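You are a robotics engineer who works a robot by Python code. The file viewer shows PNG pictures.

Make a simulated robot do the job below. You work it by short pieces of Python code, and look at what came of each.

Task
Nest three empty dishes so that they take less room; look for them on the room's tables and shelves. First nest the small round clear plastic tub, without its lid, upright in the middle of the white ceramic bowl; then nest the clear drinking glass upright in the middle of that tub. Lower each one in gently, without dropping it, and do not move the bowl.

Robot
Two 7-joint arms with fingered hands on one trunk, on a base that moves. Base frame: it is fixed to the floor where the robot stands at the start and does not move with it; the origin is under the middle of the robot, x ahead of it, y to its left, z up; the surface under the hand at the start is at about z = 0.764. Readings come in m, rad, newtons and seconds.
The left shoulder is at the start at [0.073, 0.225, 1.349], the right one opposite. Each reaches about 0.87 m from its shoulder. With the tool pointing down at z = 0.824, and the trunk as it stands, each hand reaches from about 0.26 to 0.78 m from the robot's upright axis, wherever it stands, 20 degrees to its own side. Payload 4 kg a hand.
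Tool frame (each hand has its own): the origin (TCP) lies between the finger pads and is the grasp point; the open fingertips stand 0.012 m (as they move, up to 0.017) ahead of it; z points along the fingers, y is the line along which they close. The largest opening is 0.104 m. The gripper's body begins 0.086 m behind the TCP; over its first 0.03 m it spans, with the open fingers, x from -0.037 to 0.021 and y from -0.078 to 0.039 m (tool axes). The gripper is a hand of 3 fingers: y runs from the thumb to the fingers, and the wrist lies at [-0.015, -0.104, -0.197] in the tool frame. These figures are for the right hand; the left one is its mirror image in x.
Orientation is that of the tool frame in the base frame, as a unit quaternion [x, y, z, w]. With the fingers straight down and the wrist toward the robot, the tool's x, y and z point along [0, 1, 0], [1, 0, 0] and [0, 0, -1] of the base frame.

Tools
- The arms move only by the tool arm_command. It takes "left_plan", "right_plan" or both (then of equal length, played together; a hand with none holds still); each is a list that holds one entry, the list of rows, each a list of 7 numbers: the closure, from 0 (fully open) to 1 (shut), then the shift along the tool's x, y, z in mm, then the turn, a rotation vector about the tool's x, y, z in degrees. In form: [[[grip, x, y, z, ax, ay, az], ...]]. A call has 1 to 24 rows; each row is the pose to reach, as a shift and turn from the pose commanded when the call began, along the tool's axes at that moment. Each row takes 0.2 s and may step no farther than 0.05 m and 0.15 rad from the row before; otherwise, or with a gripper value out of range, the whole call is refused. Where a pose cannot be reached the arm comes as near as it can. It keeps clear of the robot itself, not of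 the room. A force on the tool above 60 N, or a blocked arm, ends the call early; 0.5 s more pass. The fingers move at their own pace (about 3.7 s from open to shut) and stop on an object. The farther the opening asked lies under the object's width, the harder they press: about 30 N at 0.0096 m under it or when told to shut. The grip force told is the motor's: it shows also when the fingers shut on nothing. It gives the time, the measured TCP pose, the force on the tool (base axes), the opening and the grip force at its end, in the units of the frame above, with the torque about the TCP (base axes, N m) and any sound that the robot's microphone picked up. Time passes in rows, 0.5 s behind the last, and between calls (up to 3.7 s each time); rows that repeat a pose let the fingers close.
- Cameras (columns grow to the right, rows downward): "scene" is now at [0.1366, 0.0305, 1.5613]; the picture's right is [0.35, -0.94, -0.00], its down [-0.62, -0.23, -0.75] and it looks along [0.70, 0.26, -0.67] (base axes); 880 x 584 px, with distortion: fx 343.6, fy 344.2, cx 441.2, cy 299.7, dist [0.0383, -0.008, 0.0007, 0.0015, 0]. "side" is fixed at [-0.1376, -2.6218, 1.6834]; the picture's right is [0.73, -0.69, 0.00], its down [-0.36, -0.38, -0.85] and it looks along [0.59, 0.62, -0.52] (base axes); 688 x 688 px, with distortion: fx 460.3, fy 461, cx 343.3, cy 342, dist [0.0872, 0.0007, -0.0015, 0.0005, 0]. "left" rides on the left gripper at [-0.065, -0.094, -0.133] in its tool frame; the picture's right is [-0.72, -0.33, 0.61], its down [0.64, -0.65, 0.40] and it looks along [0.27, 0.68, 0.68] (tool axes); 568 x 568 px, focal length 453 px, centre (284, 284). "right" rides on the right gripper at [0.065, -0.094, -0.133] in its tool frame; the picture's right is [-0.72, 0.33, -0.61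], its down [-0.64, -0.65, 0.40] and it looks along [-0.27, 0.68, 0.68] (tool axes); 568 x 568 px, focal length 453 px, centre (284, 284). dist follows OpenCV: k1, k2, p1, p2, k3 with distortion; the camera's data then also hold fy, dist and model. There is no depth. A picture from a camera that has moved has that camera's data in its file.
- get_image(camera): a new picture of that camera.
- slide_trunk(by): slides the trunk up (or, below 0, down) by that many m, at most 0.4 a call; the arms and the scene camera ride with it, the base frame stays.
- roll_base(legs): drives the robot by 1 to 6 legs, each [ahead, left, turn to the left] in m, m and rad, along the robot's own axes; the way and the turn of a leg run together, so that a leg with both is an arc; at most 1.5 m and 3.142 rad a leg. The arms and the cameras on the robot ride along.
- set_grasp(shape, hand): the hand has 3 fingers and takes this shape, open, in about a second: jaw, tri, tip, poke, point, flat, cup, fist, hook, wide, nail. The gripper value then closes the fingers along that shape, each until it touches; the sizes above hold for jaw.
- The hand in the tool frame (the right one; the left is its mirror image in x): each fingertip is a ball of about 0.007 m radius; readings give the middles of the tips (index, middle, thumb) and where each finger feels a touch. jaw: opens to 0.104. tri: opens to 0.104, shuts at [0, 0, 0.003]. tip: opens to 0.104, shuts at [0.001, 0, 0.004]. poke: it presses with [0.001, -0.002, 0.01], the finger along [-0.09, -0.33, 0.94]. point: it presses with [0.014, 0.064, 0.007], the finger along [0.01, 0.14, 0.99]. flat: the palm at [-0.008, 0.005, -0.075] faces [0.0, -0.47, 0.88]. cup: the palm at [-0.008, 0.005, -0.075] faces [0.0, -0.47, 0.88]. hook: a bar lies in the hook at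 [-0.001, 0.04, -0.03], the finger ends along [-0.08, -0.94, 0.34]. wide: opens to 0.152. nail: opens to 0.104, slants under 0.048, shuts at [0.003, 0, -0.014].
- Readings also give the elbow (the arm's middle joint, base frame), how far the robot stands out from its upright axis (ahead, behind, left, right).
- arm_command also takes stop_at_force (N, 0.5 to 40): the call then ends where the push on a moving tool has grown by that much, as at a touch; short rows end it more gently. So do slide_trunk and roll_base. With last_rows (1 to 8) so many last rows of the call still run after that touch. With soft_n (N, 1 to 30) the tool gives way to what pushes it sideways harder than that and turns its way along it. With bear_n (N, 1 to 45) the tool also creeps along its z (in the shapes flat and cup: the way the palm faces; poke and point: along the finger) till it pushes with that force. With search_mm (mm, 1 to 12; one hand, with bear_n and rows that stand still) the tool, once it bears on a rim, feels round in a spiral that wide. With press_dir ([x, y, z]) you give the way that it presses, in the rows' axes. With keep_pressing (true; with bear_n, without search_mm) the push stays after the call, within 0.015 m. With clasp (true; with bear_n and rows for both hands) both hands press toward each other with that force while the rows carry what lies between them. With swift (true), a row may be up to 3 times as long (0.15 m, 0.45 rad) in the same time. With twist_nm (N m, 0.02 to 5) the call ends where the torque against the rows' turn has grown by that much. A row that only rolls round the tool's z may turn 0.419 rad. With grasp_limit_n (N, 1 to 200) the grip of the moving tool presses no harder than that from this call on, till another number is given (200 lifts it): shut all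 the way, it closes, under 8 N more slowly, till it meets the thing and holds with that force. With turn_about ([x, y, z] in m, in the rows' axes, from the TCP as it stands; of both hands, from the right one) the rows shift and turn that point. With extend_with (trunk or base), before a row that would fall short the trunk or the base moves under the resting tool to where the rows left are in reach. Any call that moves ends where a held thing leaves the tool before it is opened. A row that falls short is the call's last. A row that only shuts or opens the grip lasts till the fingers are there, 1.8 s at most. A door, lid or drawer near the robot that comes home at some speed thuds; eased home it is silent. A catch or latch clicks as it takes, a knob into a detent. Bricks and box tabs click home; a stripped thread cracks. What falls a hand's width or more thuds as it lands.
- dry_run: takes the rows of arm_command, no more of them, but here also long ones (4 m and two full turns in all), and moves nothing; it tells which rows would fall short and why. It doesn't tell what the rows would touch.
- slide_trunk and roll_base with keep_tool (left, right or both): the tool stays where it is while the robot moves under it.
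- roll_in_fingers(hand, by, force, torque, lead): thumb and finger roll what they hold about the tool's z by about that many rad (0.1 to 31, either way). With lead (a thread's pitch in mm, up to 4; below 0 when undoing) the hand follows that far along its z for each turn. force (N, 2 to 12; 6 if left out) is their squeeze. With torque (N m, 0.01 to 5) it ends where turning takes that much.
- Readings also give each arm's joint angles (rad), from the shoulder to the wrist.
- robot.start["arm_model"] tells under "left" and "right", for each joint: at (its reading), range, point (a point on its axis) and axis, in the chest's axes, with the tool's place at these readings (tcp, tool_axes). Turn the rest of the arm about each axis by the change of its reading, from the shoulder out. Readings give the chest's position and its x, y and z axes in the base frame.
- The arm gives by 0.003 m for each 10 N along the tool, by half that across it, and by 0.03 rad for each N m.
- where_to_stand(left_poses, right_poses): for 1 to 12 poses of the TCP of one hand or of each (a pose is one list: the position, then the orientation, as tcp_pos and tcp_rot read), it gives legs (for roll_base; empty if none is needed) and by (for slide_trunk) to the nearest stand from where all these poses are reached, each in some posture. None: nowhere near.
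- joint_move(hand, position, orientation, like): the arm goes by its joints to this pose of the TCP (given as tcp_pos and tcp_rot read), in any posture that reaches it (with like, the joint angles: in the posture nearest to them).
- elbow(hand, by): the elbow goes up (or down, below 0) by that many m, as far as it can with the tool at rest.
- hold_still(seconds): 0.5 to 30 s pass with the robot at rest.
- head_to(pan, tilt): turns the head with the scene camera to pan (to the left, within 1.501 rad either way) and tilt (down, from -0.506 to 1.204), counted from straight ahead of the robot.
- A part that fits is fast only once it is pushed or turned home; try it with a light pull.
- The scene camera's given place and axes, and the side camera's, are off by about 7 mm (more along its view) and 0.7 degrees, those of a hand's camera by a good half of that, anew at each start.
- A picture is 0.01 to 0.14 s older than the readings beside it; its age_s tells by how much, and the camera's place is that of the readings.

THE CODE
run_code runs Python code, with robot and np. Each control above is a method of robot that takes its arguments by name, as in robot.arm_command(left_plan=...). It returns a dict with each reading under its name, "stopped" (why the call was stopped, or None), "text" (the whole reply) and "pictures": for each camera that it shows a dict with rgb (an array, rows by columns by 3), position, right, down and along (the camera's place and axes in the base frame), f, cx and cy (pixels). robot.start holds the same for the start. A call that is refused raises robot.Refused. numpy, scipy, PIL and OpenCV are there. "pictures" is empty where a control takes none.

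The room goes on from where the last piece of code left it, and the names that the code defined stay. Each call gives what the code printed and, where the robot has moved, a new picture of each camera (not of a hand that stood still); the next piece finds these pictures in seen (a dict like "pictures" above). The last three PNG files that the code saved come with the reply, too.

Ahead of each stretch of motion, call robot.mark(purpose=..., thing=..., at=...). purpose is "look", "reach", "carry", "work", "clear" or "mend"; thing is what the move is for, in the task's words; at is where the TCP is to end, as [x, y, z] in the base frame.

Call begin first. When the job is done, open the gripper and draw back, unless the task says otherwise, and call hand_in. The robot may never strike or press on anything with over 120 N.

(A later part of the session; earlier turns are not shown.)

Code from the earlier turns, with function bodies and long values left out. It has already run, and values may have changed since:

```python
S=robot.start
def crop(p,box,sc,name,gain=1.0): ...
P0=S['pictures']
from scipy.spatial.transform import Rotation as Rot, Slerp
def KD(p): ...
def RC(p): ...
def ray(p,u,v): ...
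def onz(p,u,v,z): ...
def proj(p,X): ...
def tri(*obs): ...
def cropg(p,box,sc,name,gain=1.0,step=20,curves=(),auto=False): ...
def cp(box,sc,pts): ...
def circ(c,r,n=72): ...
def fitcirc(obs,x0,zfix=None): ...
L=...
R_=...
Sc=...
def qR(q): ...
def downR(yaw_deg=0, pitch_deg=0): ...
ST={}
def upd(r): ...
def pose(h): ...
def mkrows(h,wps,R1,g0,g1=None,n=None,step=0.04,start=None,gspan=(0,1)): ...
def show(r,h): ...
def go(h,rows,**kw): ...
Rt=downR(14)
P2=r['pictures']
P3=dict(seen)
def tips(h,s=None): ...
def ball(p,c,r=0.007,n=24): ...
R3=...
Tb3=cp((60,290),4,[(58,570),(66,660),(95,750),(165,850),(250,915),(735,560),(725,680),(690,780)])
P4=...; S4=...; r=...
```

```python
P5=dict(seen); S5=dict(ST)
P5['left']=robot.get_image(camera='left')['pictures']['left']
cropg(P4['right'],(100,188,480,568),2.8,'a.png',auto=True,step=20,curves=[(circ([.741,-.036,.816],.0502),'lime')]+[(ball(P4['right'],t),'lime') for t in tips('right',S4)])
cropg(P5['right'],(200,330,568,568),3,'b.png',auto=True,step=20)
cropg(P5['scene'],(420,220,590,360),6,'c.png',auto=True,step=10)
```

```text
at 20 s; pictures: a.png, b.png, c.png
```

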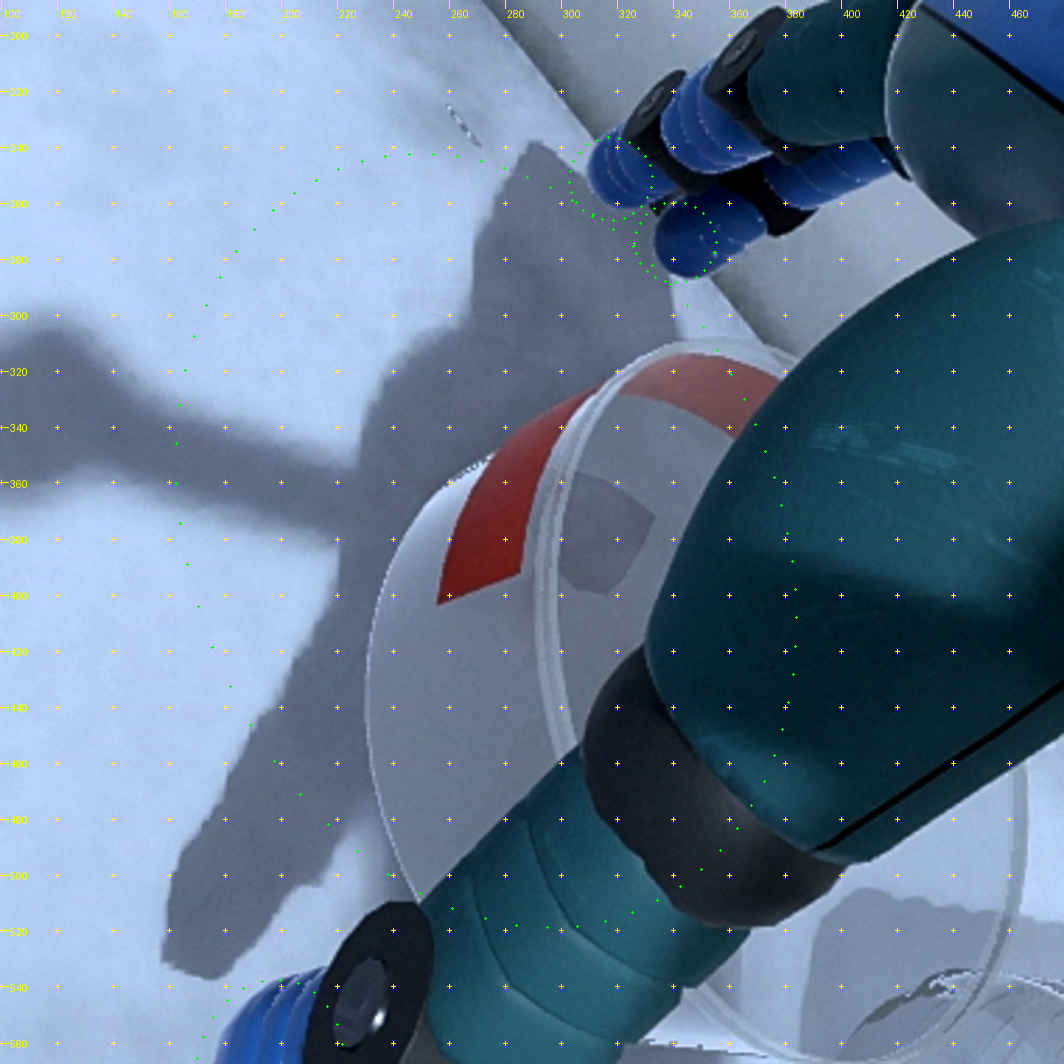

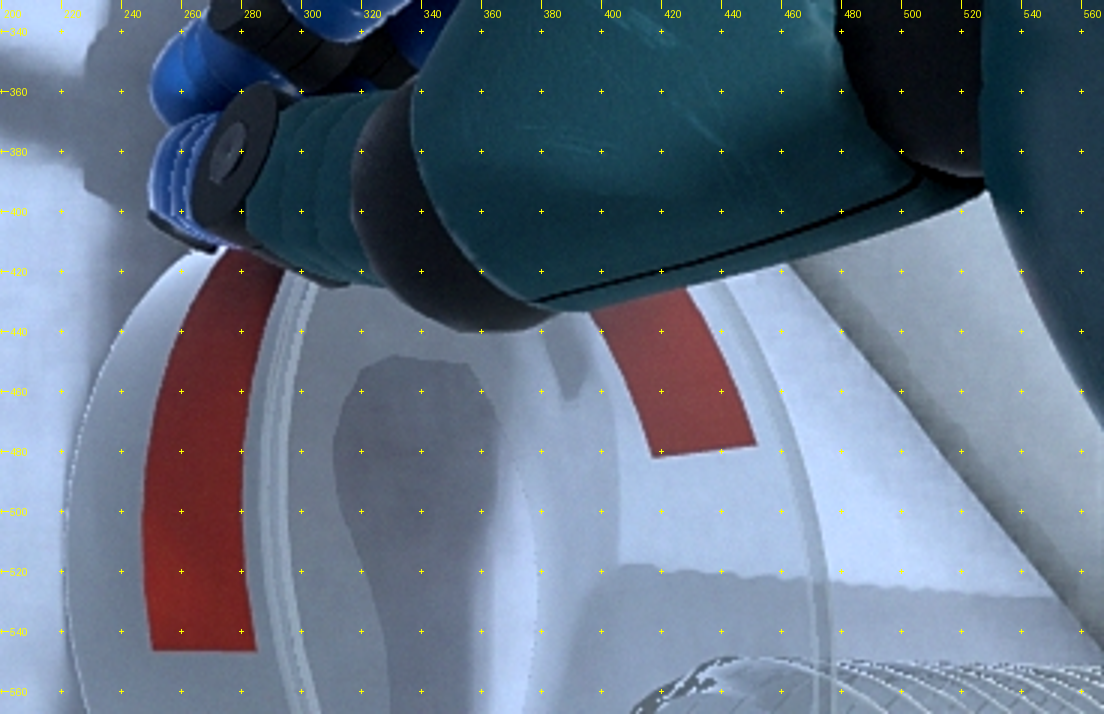

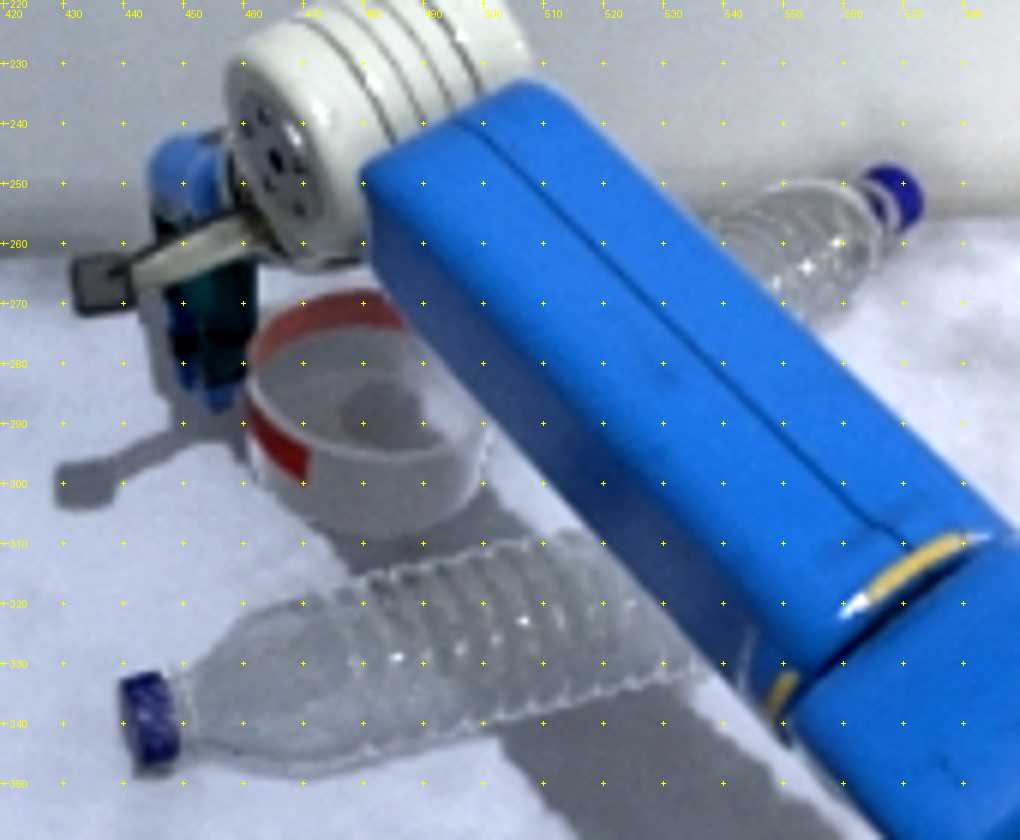

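```python
R4=cp((100,188),2.8,[(700,339),(770,346),(640,358),(590,405),(555,470),(537,560),(537,660),(555,750),(700,1005),(780,1050),(850,1062),(930,1045),(985,985),(1020,890),(1027,800)])
R5=cp((200,330),3,[(292,275),(270,370),(261,480),(268,600),(290,710),(735,285),(785,390),(818,500),(832,620)])
print('before closing',fitcirc([(P4['right'],R4)],[.74,-.08,.81,.05],.82))
for z in (.815,.82): print('now',fitcirc([(P5['right'],R5)],[.74,-.08,.81,.05],z))
Sc5=cp((420,220),6,[(247,365),(265,415),(320,450),(400,462),(460,447),(365,286),(300,298),(262,328)])
print('scene',fitcirc([(P5['scene'],[(u+.5,v+3) for u,v in Sc5])],[.74,-.08,.81,.05],.816))
cropg(P5['left'],(340,0,568,200),5,'a.png',auto=True,step=20)
cropg(P0['right'],(0,120,340,320),3.2,'b.png',auto=True,step=20)
cropg(P3['scene'],(420,220,590,360),6,'c.png',auto=True,step=10)
```

```text
before closing (array([ 0.7586, -0.0819,  0.82  ,  0.0498]), np.float64(0.0006533313217623573))
now (array([ 0.7412, -0.1026,  0.815 ,  0.0534]), np.float64(0.0003923255153288582))
now (array([ 0.7368, -0.0983,  0.82  ,  0.0513]), np.float64(0.00037649317007742896))
scene (array([ 0.7332, -0.0983,  0.816 ,  0.0507]), np.float64(0.0003076060302777261))
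at 20 s; pictures: a.png, b.png, c.png
```

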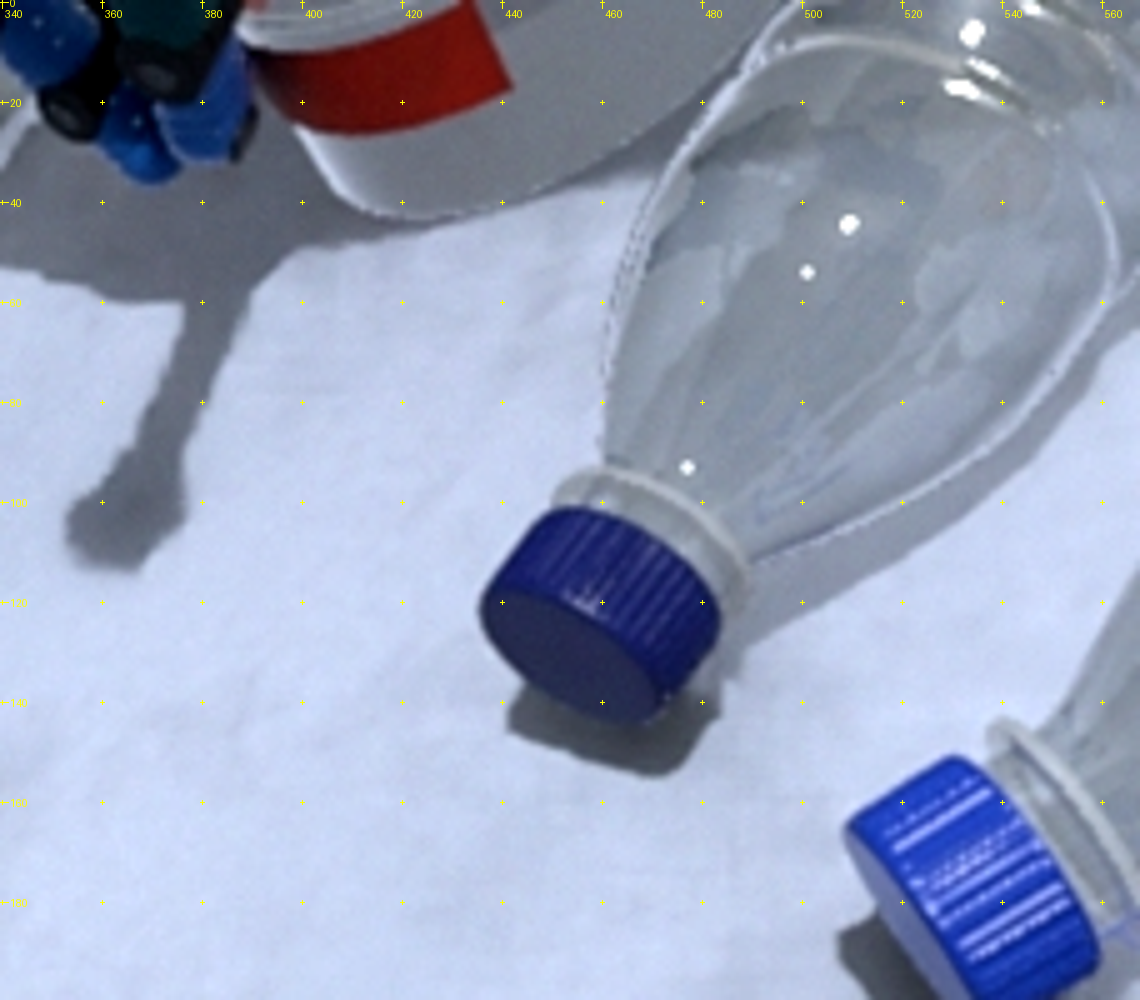

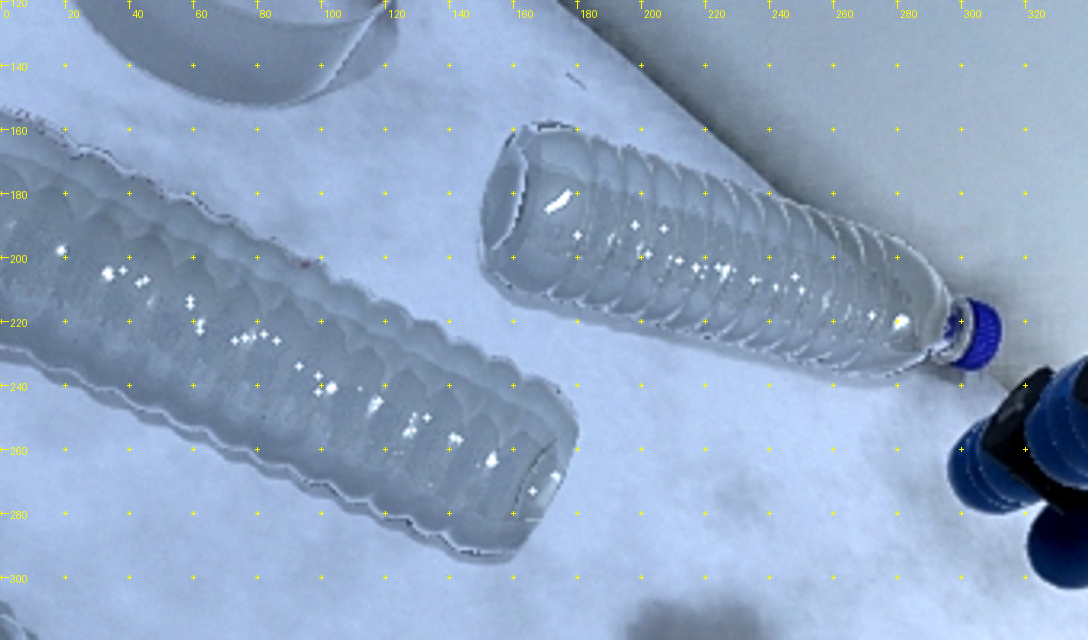

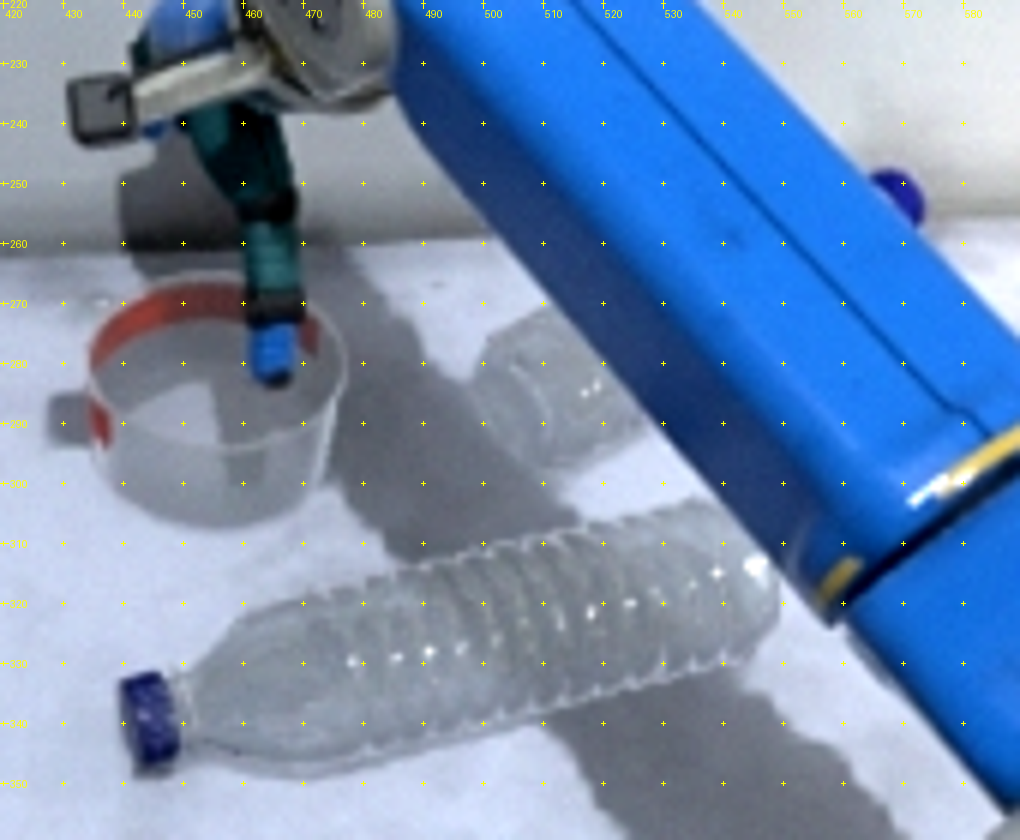

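```python
# middle bottle: silhouette edges give axis and radius
for a,b in [((420,570),(440,748)),((500,548),(540,720))]:
    A,B=cp((420,220),6,[a,b]); m=((A[0]+B[0])/2,(A[1]+B[1])/2+3)
    X=onz(P3['scene'],*m,0.797); o,d=ray(P3['scene'],A[0],A[1]+3); print(X,np.linalg.norm(np.cross(X-o,d)))
robot.mark(purpose="mend",thing="small round clear plastic tub",at=[.736,-.096,.809])
Rt=downR(9)
p,_=pose('right')
rows=mkrows('right',[p+[-.001,.004,.022],p+[-.002,-.012,.043],[.736,-.096,.848]],Rt,1.0,0.17,n=16,gspan=(0.05,0.9))
r=go('right',rows)
```

```text
[ 0.6034 -0.1073  0.797 ] 0.03186063334218949
[ 0.615  -0.1409  0.797 ] 0.031699696326173796
stopped None
time_s: 23.7
right_tcp_pos: [0.7358, -0.0963, 0.8487]
right_tcp_rot: [0.648, 0.762, -0.001, 0.0]
right_contact_force: [0.7, -0.6, -0.9]
right_torque: [0.0, -0.02, 0.02]
right_width: 0.1277
right_gripper_force: 0.1
right_shape: wide
right_fingertips: [[0.0068, 0.0692, -0.0044], [-0.0108, 0.0706, -0.0026], [-0.0011, -0.0712, -0.005]]
right_joint angles: [0.871, 0.298, -0.428, 1.148, 0.408, -1.208, 0.361]
right_elbow: [0.3523, -0.2667, 0.9941]
right joints allow a turn about the tool's z of: [1.222, -1.047]
trunk travel left (down, up): [-0.584, 0.356]
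robot x, y, heading: [-0.0004, 0.0008, 0.003]
stands out: [0.823, 0.304, 0.33, 0.343]
chest position: [0.0026, -0.0005, 1.1684]
chest axes: [[1.0, 0.0, -0.0025], [0.0, 1.0, 0.0], [0.0025, 0.0, 1.0]]
head pan, tilt: [0.0, 0.798]
at 24 s; pictures: scene, right, side
```

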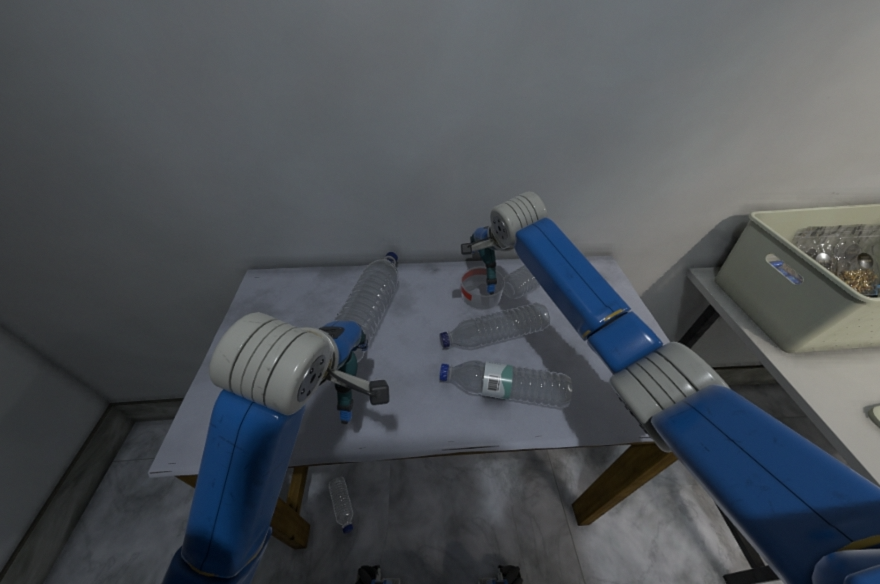

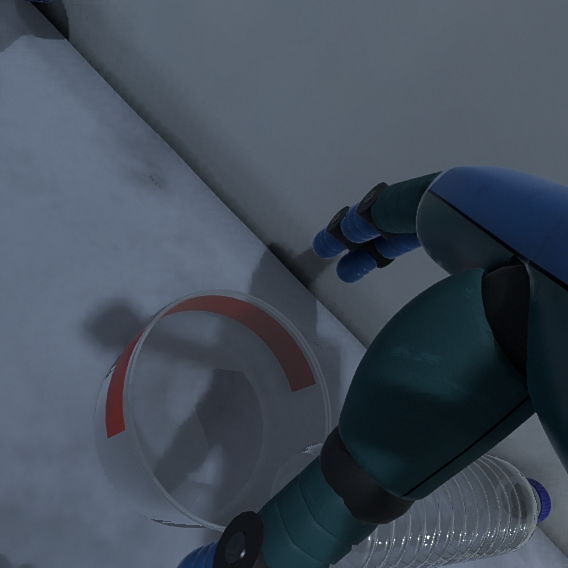

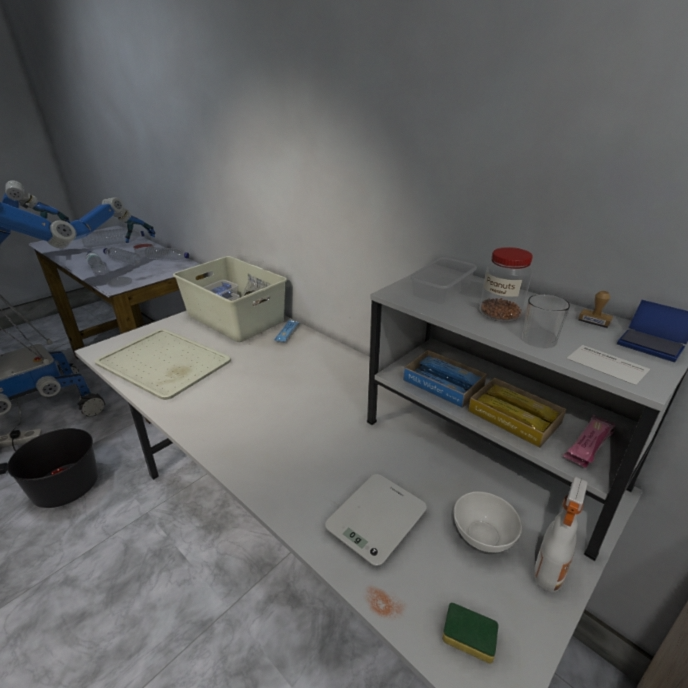

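```python
P6=dict(seen); S6=dict(ST)
cropg(P6['right'],(85,275,345,535),4,'a.png',auto=True,step=20,curves=[(circ([.736,-.0975,.82],.0503),'lime')])
cropg(P6['scene'],(440,230,540,330),10,'b.png',auto=True,step=10,curves=[(ball(P6['scene'],t),'lime') for t in tips('right')]+[(circ([.736,-.097,.816],.0502),'lime')])
cropg(P5['right'],(230,320,330,430),9,'c.png',auto=True,step=10,curves=[(ball(P5['right'],t),'lime') for t in tips('right',S5)])
```

```text
at 24 s; pictures: a.png, b.png, c.png
```

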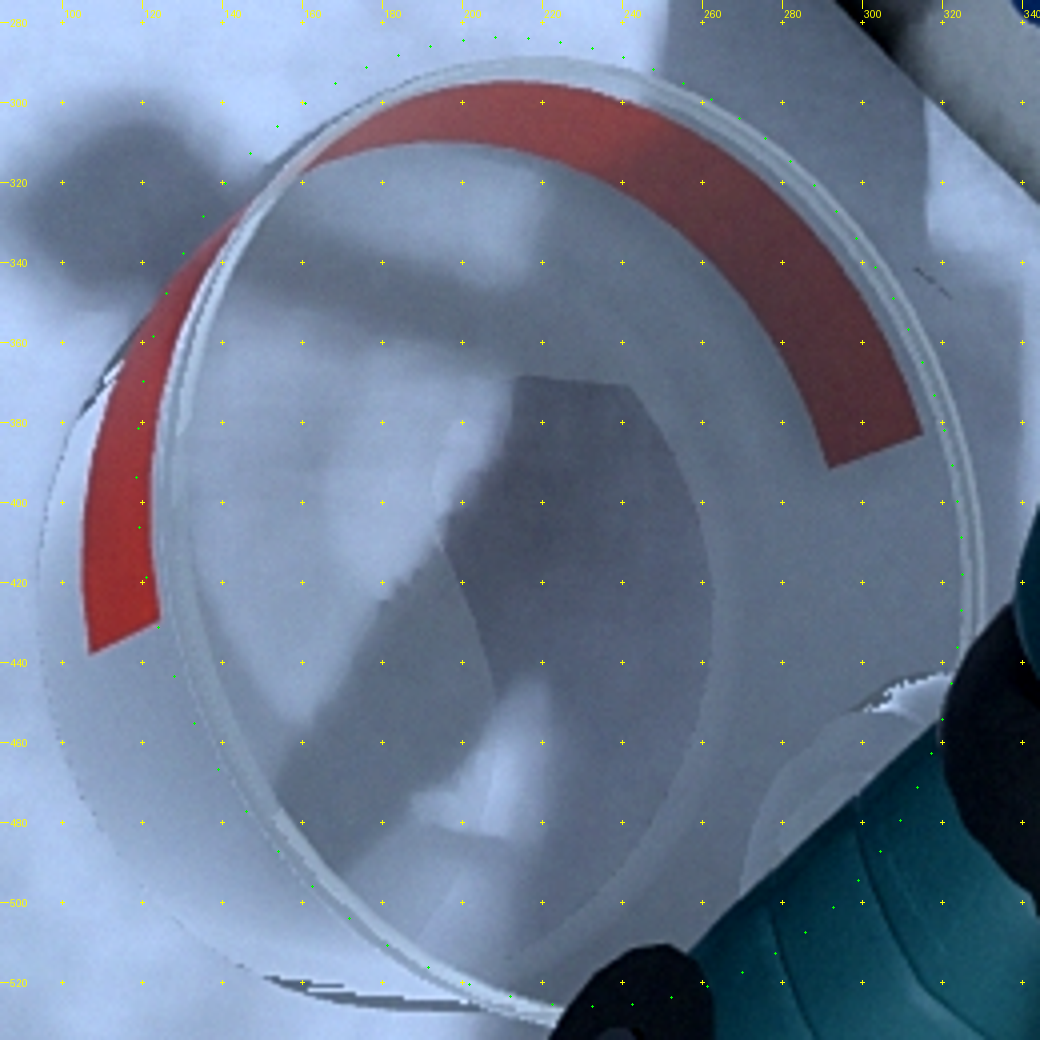

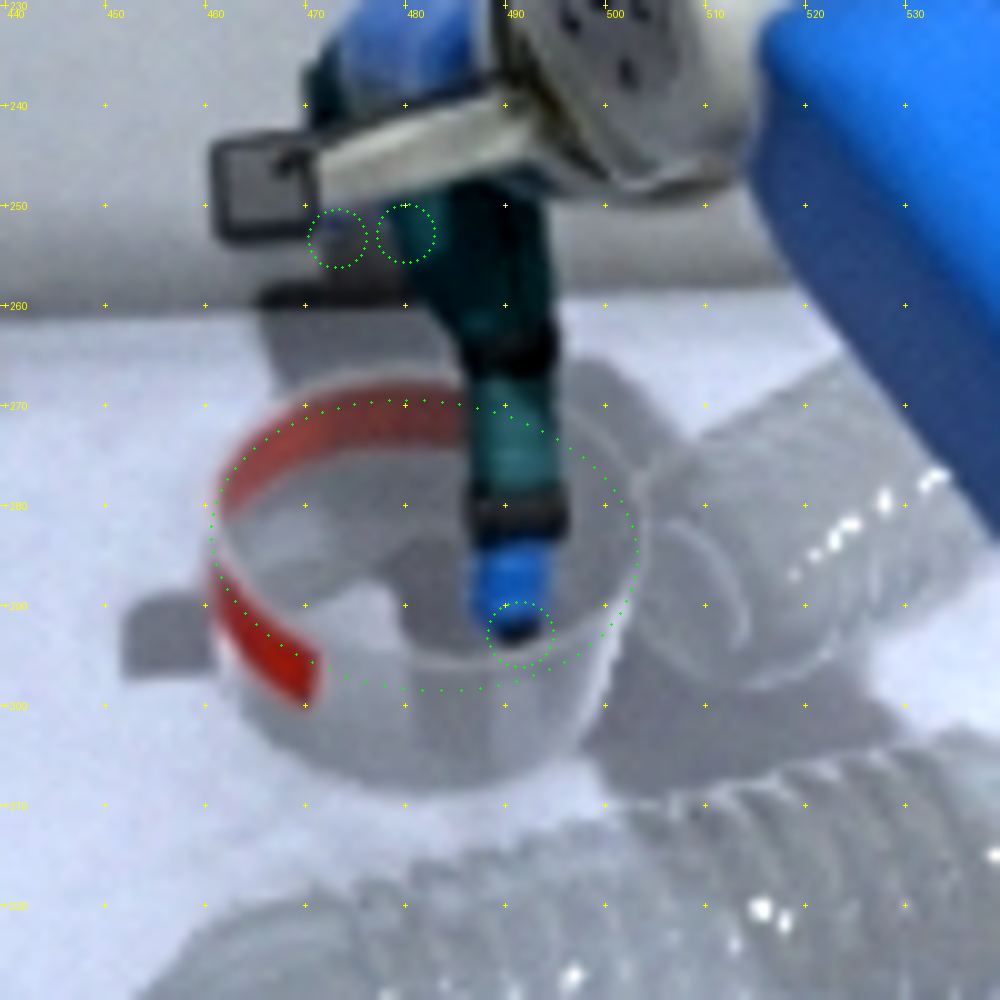

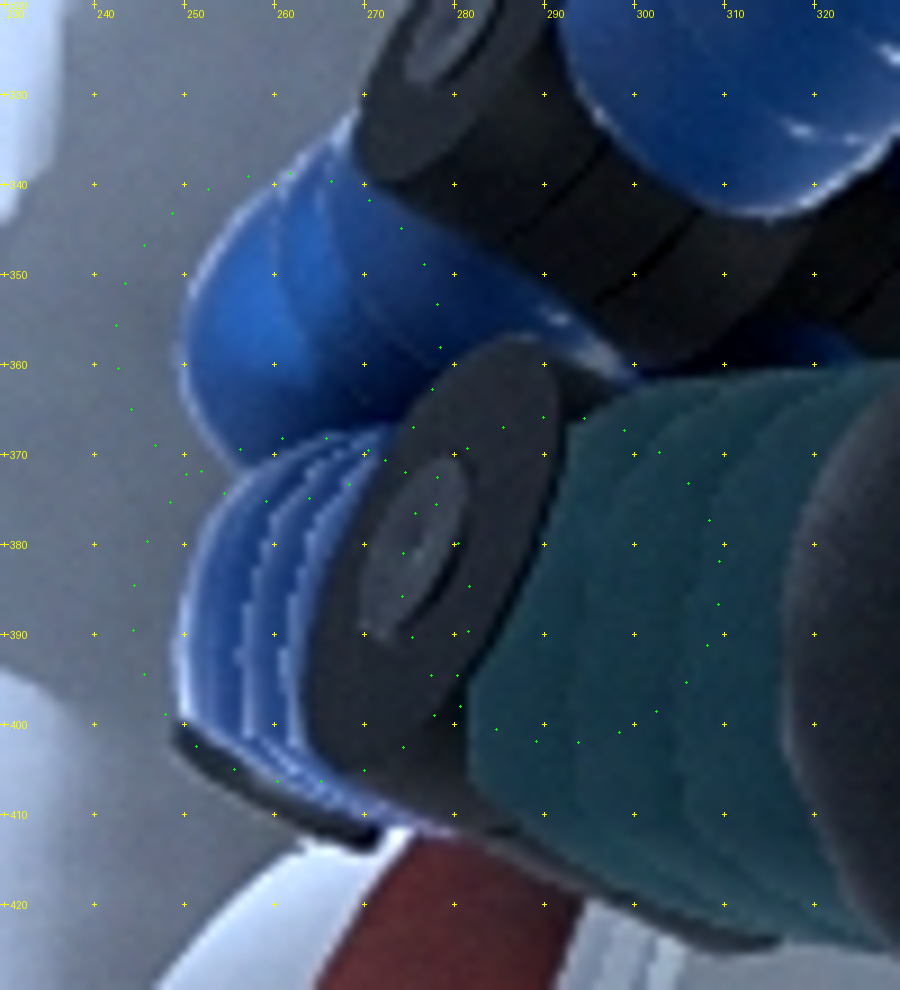

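```python
def corR(p):
    q=dict(p); q['position']=np.array(p['position'])-0.0022*np.array(p['right'])+0.0003*np.array(p['down']); return q
R6=cp((85,275),4,[(540,56),(640,70),(740,116),(850,215),(930,340),(975,480),(986,590),(968,660),(550,1028),(460,1003),(370,945),(280,845),(215,735),(170,600),(157,490),(170,370),(220,255),(290,168),(370,104),(450,68)])
print(fitcirc([(corR(P3['right']),R3),(corR(P0['right']),R_)],[.74,-.036,.81,.055]))
print(fitcirc([(corR(P6['right']),R6),(corR(P5['right']),R5)],[.74,-.096,.81,.055]))
x,e=fitcirc([(corR(P6['right']),R6)],[.736,-.097,.81,.05],.817); print(x,e)
tgt=np.array([x[0],x[1],.8095])+Rt.apply([0.001,0,0])
r=go('right',mkrows('right',[tgt],Rt,0.17,0.2,n=5),stop_at_force=5)
P7=robot.get_image(camera='right')['pictures']
cropg(corR(P7['right']),(100,188,480,568),2.8,'a.png',auto=True,step=20,curves=[(circ(x,x[3]),'lime')]+[(ball(P7['right'],t),'lime') for t in tips('right')])
```

```text
(array([ 0.7392, -0.0361,  0.8188,  0.0502]), np.float64(0.0006919570761865008))
(array([ 0.7371, -0.1006,  0.8157,  0.0519]), np.float64(0.0007706777139694049))
[ 0.7361 -0.1003  0.817   0.0512] 0.0006003604487895421
stopped None
time_s: 25.8
right_tcp_pos: [0.7367, -0.1, 0.8094]
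right_tcp_rot: [0.652, 0.758, 0.001, -0.005]
right_contact_force: [0.6, -0.4, -0.4]
right_torque: [0.02, -0.01, 0.01]
right_width: 0.1222
right_gripper_force: 0.2
right_shape: wide
right_fingertips: [[0.0058, 0.0672, -0.0027], [-0.0117, 0.0658, 0.0002], [-0.0002, -0.0634, -0.0016]]
right_joint angles: [0.836, 0.278, -0.436, 1.075, 0.391, -1.112, 0.354]
right_elbow: [0.3415, -0.2615, 0.9863]
right joints allow a turn about the tool's z of: [1.222, -0.873]
trunk travel left (down, up): [-0.584, 0.356]
robot x, y, heading: [-0.0004, 0.0008, 0.003]
stands out: [0.819, 0.304, 0.33, 0.339]
chest position: [0.0025, -0.0005, 1.1684]
chest axes: [[1.0, 0.0, -0.0024], [0.0, 1.0, 0.0], [0.0024, 0.0, 1.0]]
head pan, tilt: [0.0, 0.798]
at 26 s; pictures: scene, right, side, a.png
```

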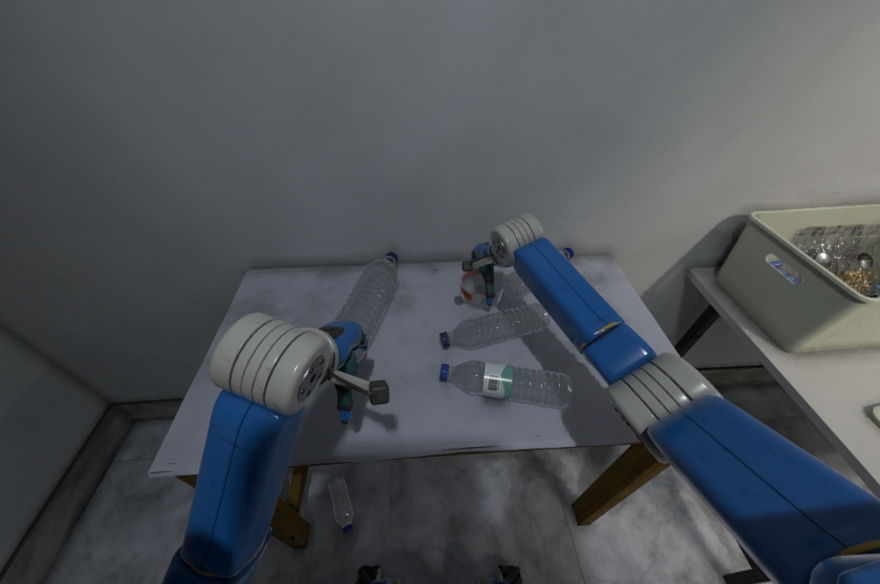

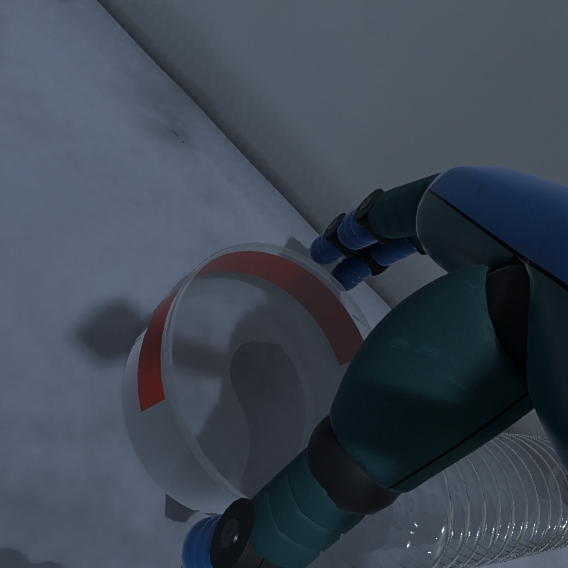

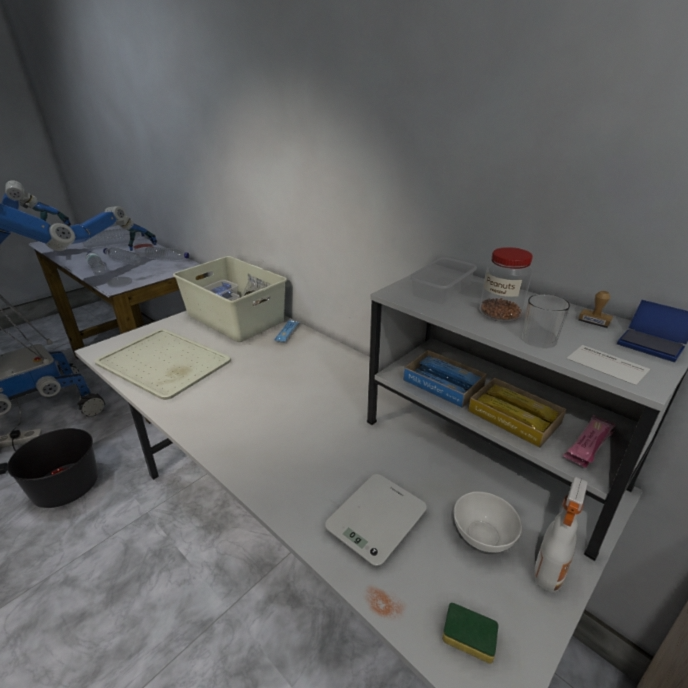

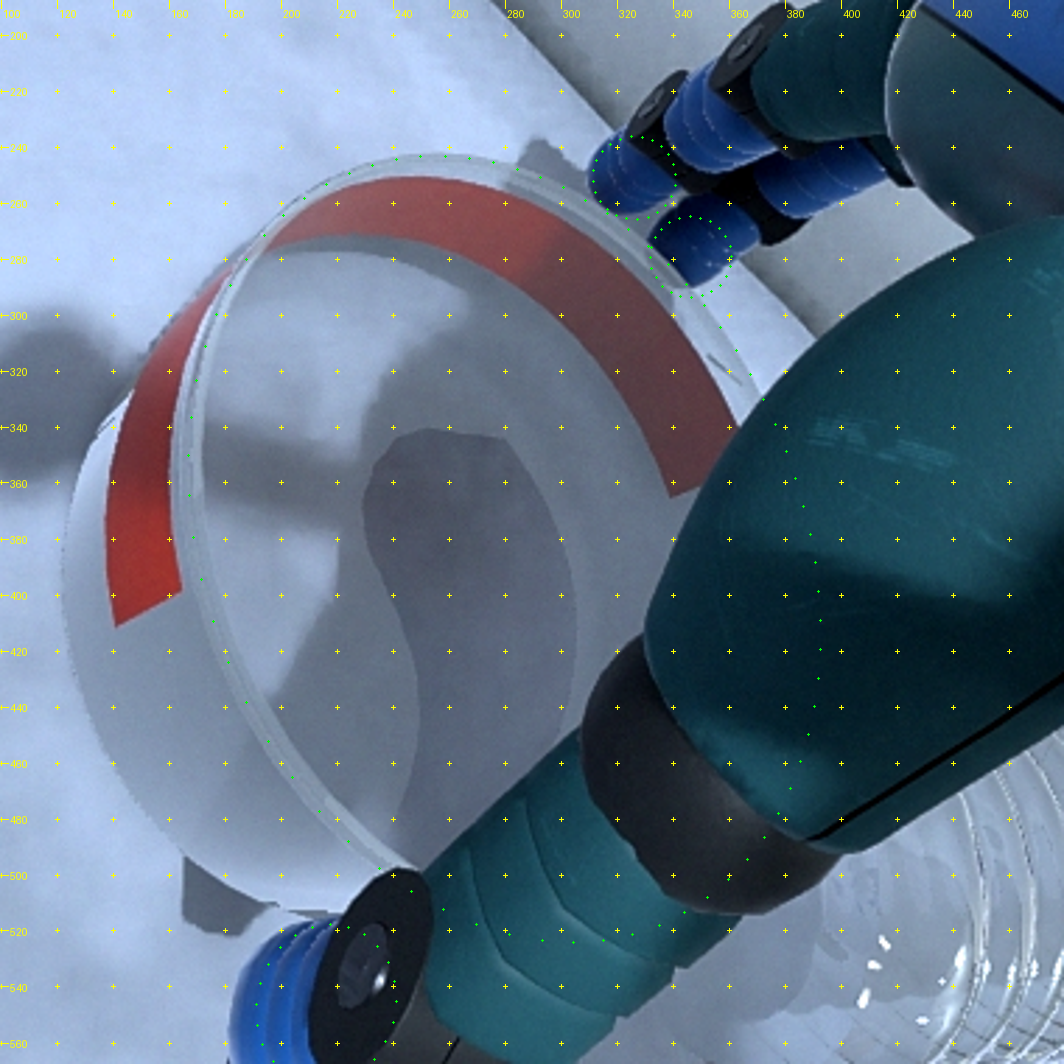

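```python
TUB=x.copy()
robot.mark(purpose="reach",thing="small round clear plastic tub",at=list(map(float,tgt)))
r=go('right',[[0.42,0,0,0,0,0,0]],grasp_limit_n=6)
P8=robot.get_image(camera='right')['pictures']; S8=dict(ST)
cropg(corR(P8['right']),(100,188,480,568),2.8,'a.png',auto=True,step=20,curves=[(circ(x,x[3]),'lime')]+[(ball(P8['right'],t),'lime') for t in tips('right')])
```

```text
stopped None
time_s: 27.2
right_tcp_pos: [0.7369, -0.0999, 0.8099]
right_tcp_rot: [0.652, 0.758, 0.002, -0.004]
right_contact_force: [-0.6, -0.6, 0.3]
right_mean force: [-0.26, 0.06, 0.23]
right_torque: [0.01, 0.0, 0.01]
right_width: 0.0886
right_gripper_force: 3.6
right_shape: wide
right_fingertips: [[0.0062, 0.0518, 0.0042], [-0.0104, 0.0517, 0.0038], [0.0004, -0.0574, 0.0012]]
right_touch: [[0.0047, 0.0467, -0.0046], [-0.0098, 0.0468, 0.0042], [-0.0005, -0.0508, -0.0059]]
right_joint angles: [0.836, 0.278, -0.435, 1.075, 0.391, -1.112, 0.354]
right_elbow: [0.3415, -0.2615, 0.9863]
right joints allow a turn about the tool's z of: [1.222, -0.873]
trunk travel left (down, up): [-0.584, 0.356]
robot x, y, heading: [-0.0004, 0.0008, 0.003]
stands out: [0.813, 0.304, 0.33, 0.339]
chest position: [0.0025, -0.0005, 1.1684]
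chest axes: [[1.0, 0.0, -0.0024], [0.0, 1.0, 0.0], [0.0024, 0.0, 1.0]]
head pan, tilt: [0.0, 0.798]
at 27 s; pictures: scene, right, side, a.png
```

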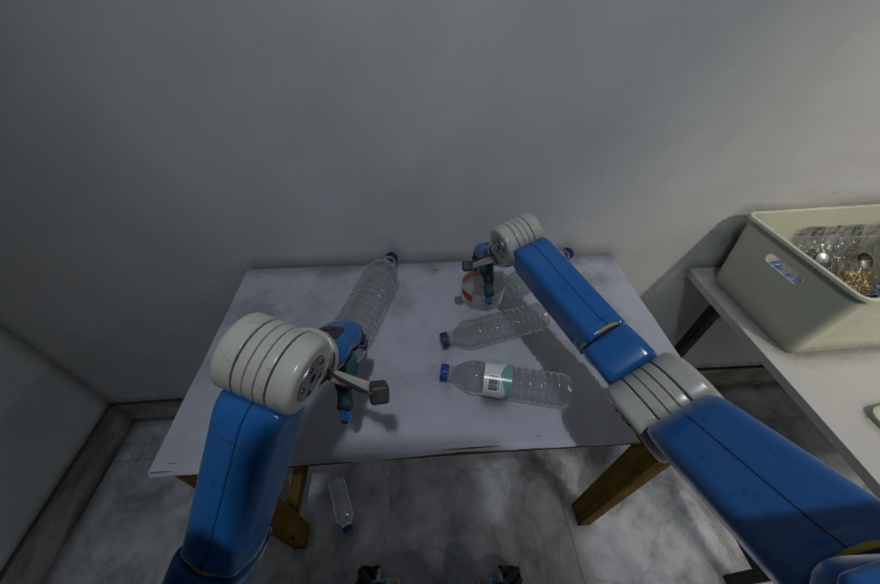

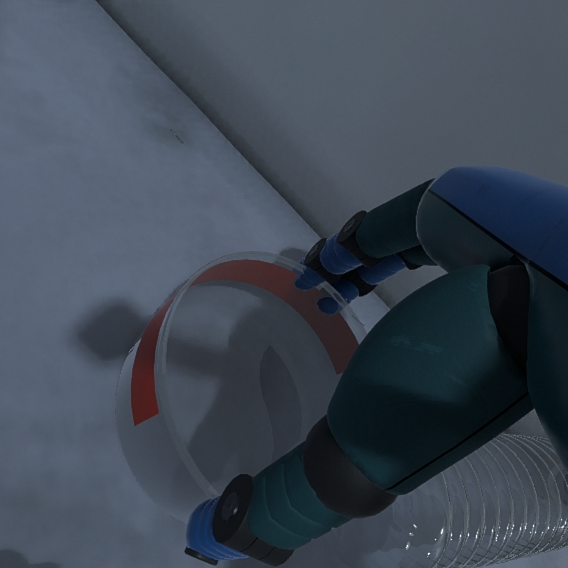

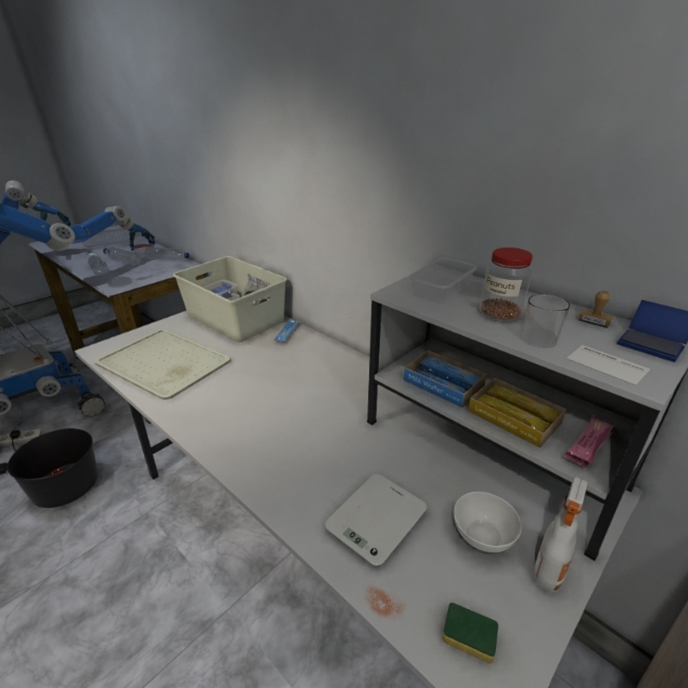

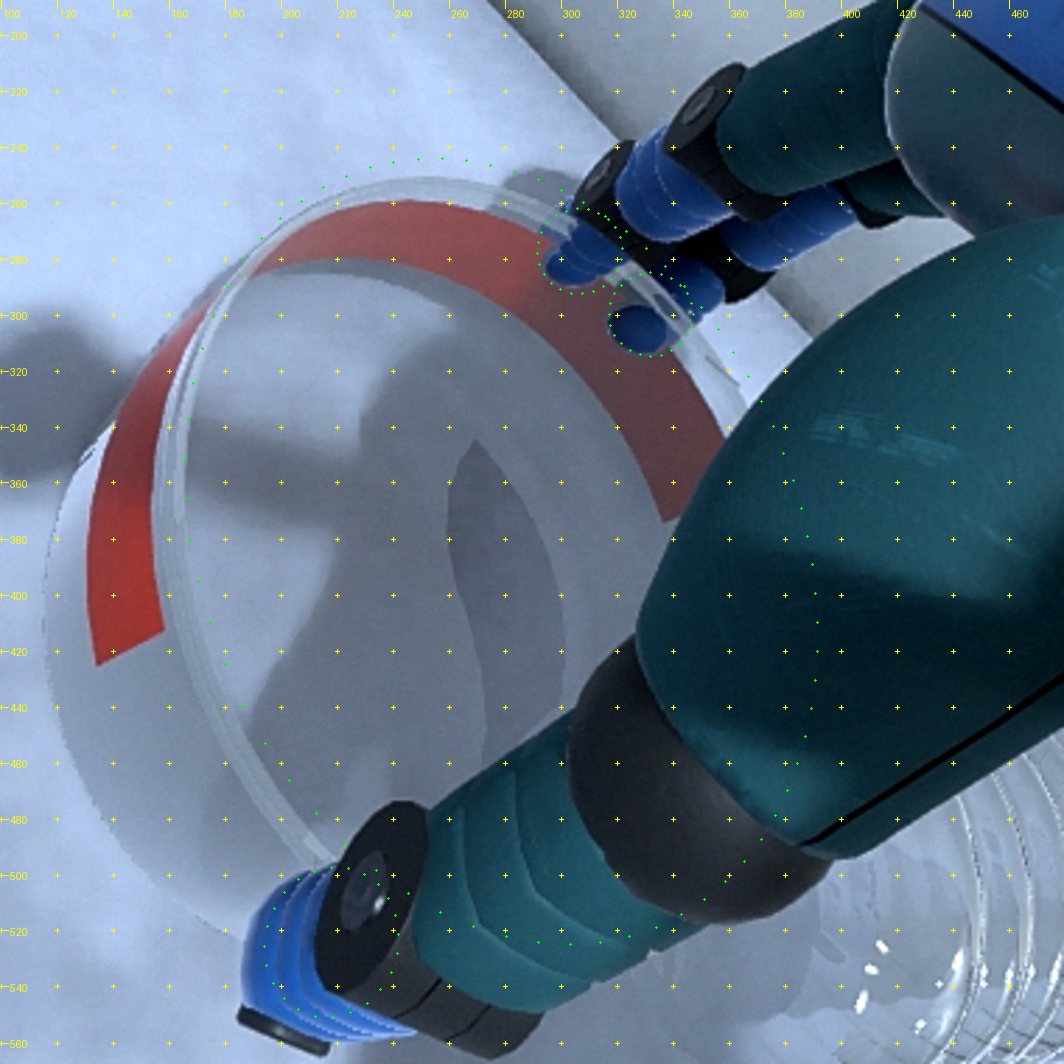

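```python
robot.mark(purpose="carry",thing="small round clear plastic tub",at=[.585,-2.333,.785])
p,_=pose('right')
r=go('right',mkrows('right',[p+[0,.002,.03],p+[-.012,.002,.075]],Rt,0.42,n=7))
P9=robot.get_image(camera='right')['pictures']; S9=dict(ST)
cropg(corR(P9['right']),(100,188,480,568),2.8,'a.png',auto=True,step=20)
```

```text
stopped None
time_s: 29.0
right_tcp_pos: [0.7233, -0.097, 0.8849]
right_tcp_rot: [0.648, 0.761, 0.0, 0.001]
right_contact_force: [-0.1, -0.3, 0.5]
right_torque: [0.04, 0.01, 0.01]
right_width: 0.0921
right_gripper_force: 6.4
right_shape: wide
right_fingertips: [[0.0063, 0.0499, 0.0042], [-0.0102, 0.0503, 0.005], [0.0009, -0.0593, 0.002]]
right_touch: [[0.0052, 0.0445, 0.0026], [-0.0112, 0.045, 0.0039], [0.0002, -0.0521, -0.0021]]
right_joint angles: [0.864, 0.325, -0.405, 1.274, 0.41, -1.314, 0.38]
right_elbow: [0.345, -0.2734, 0.9952]
right joints allow a turn about the tool's z of: [1.396, -1.222]
trunk travel left (down, up): [-0.584, 0.356]
robot x, y, heading: [-0.0004, 0.0008, 0.003]
stands out: [0.8, 0.304, 0.33, 0.351]
chest position: [0.0026, -0.0005, 1.1684]
chest axes: [[1.0, 0.0, -0.0024], [0.0, 1.0, 0.0], [0.0024, 0.0, 1.0]]
head pan, tilt: [0.0, 0.798]
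at 29 s; pictures: scene, right, side, a.png
```

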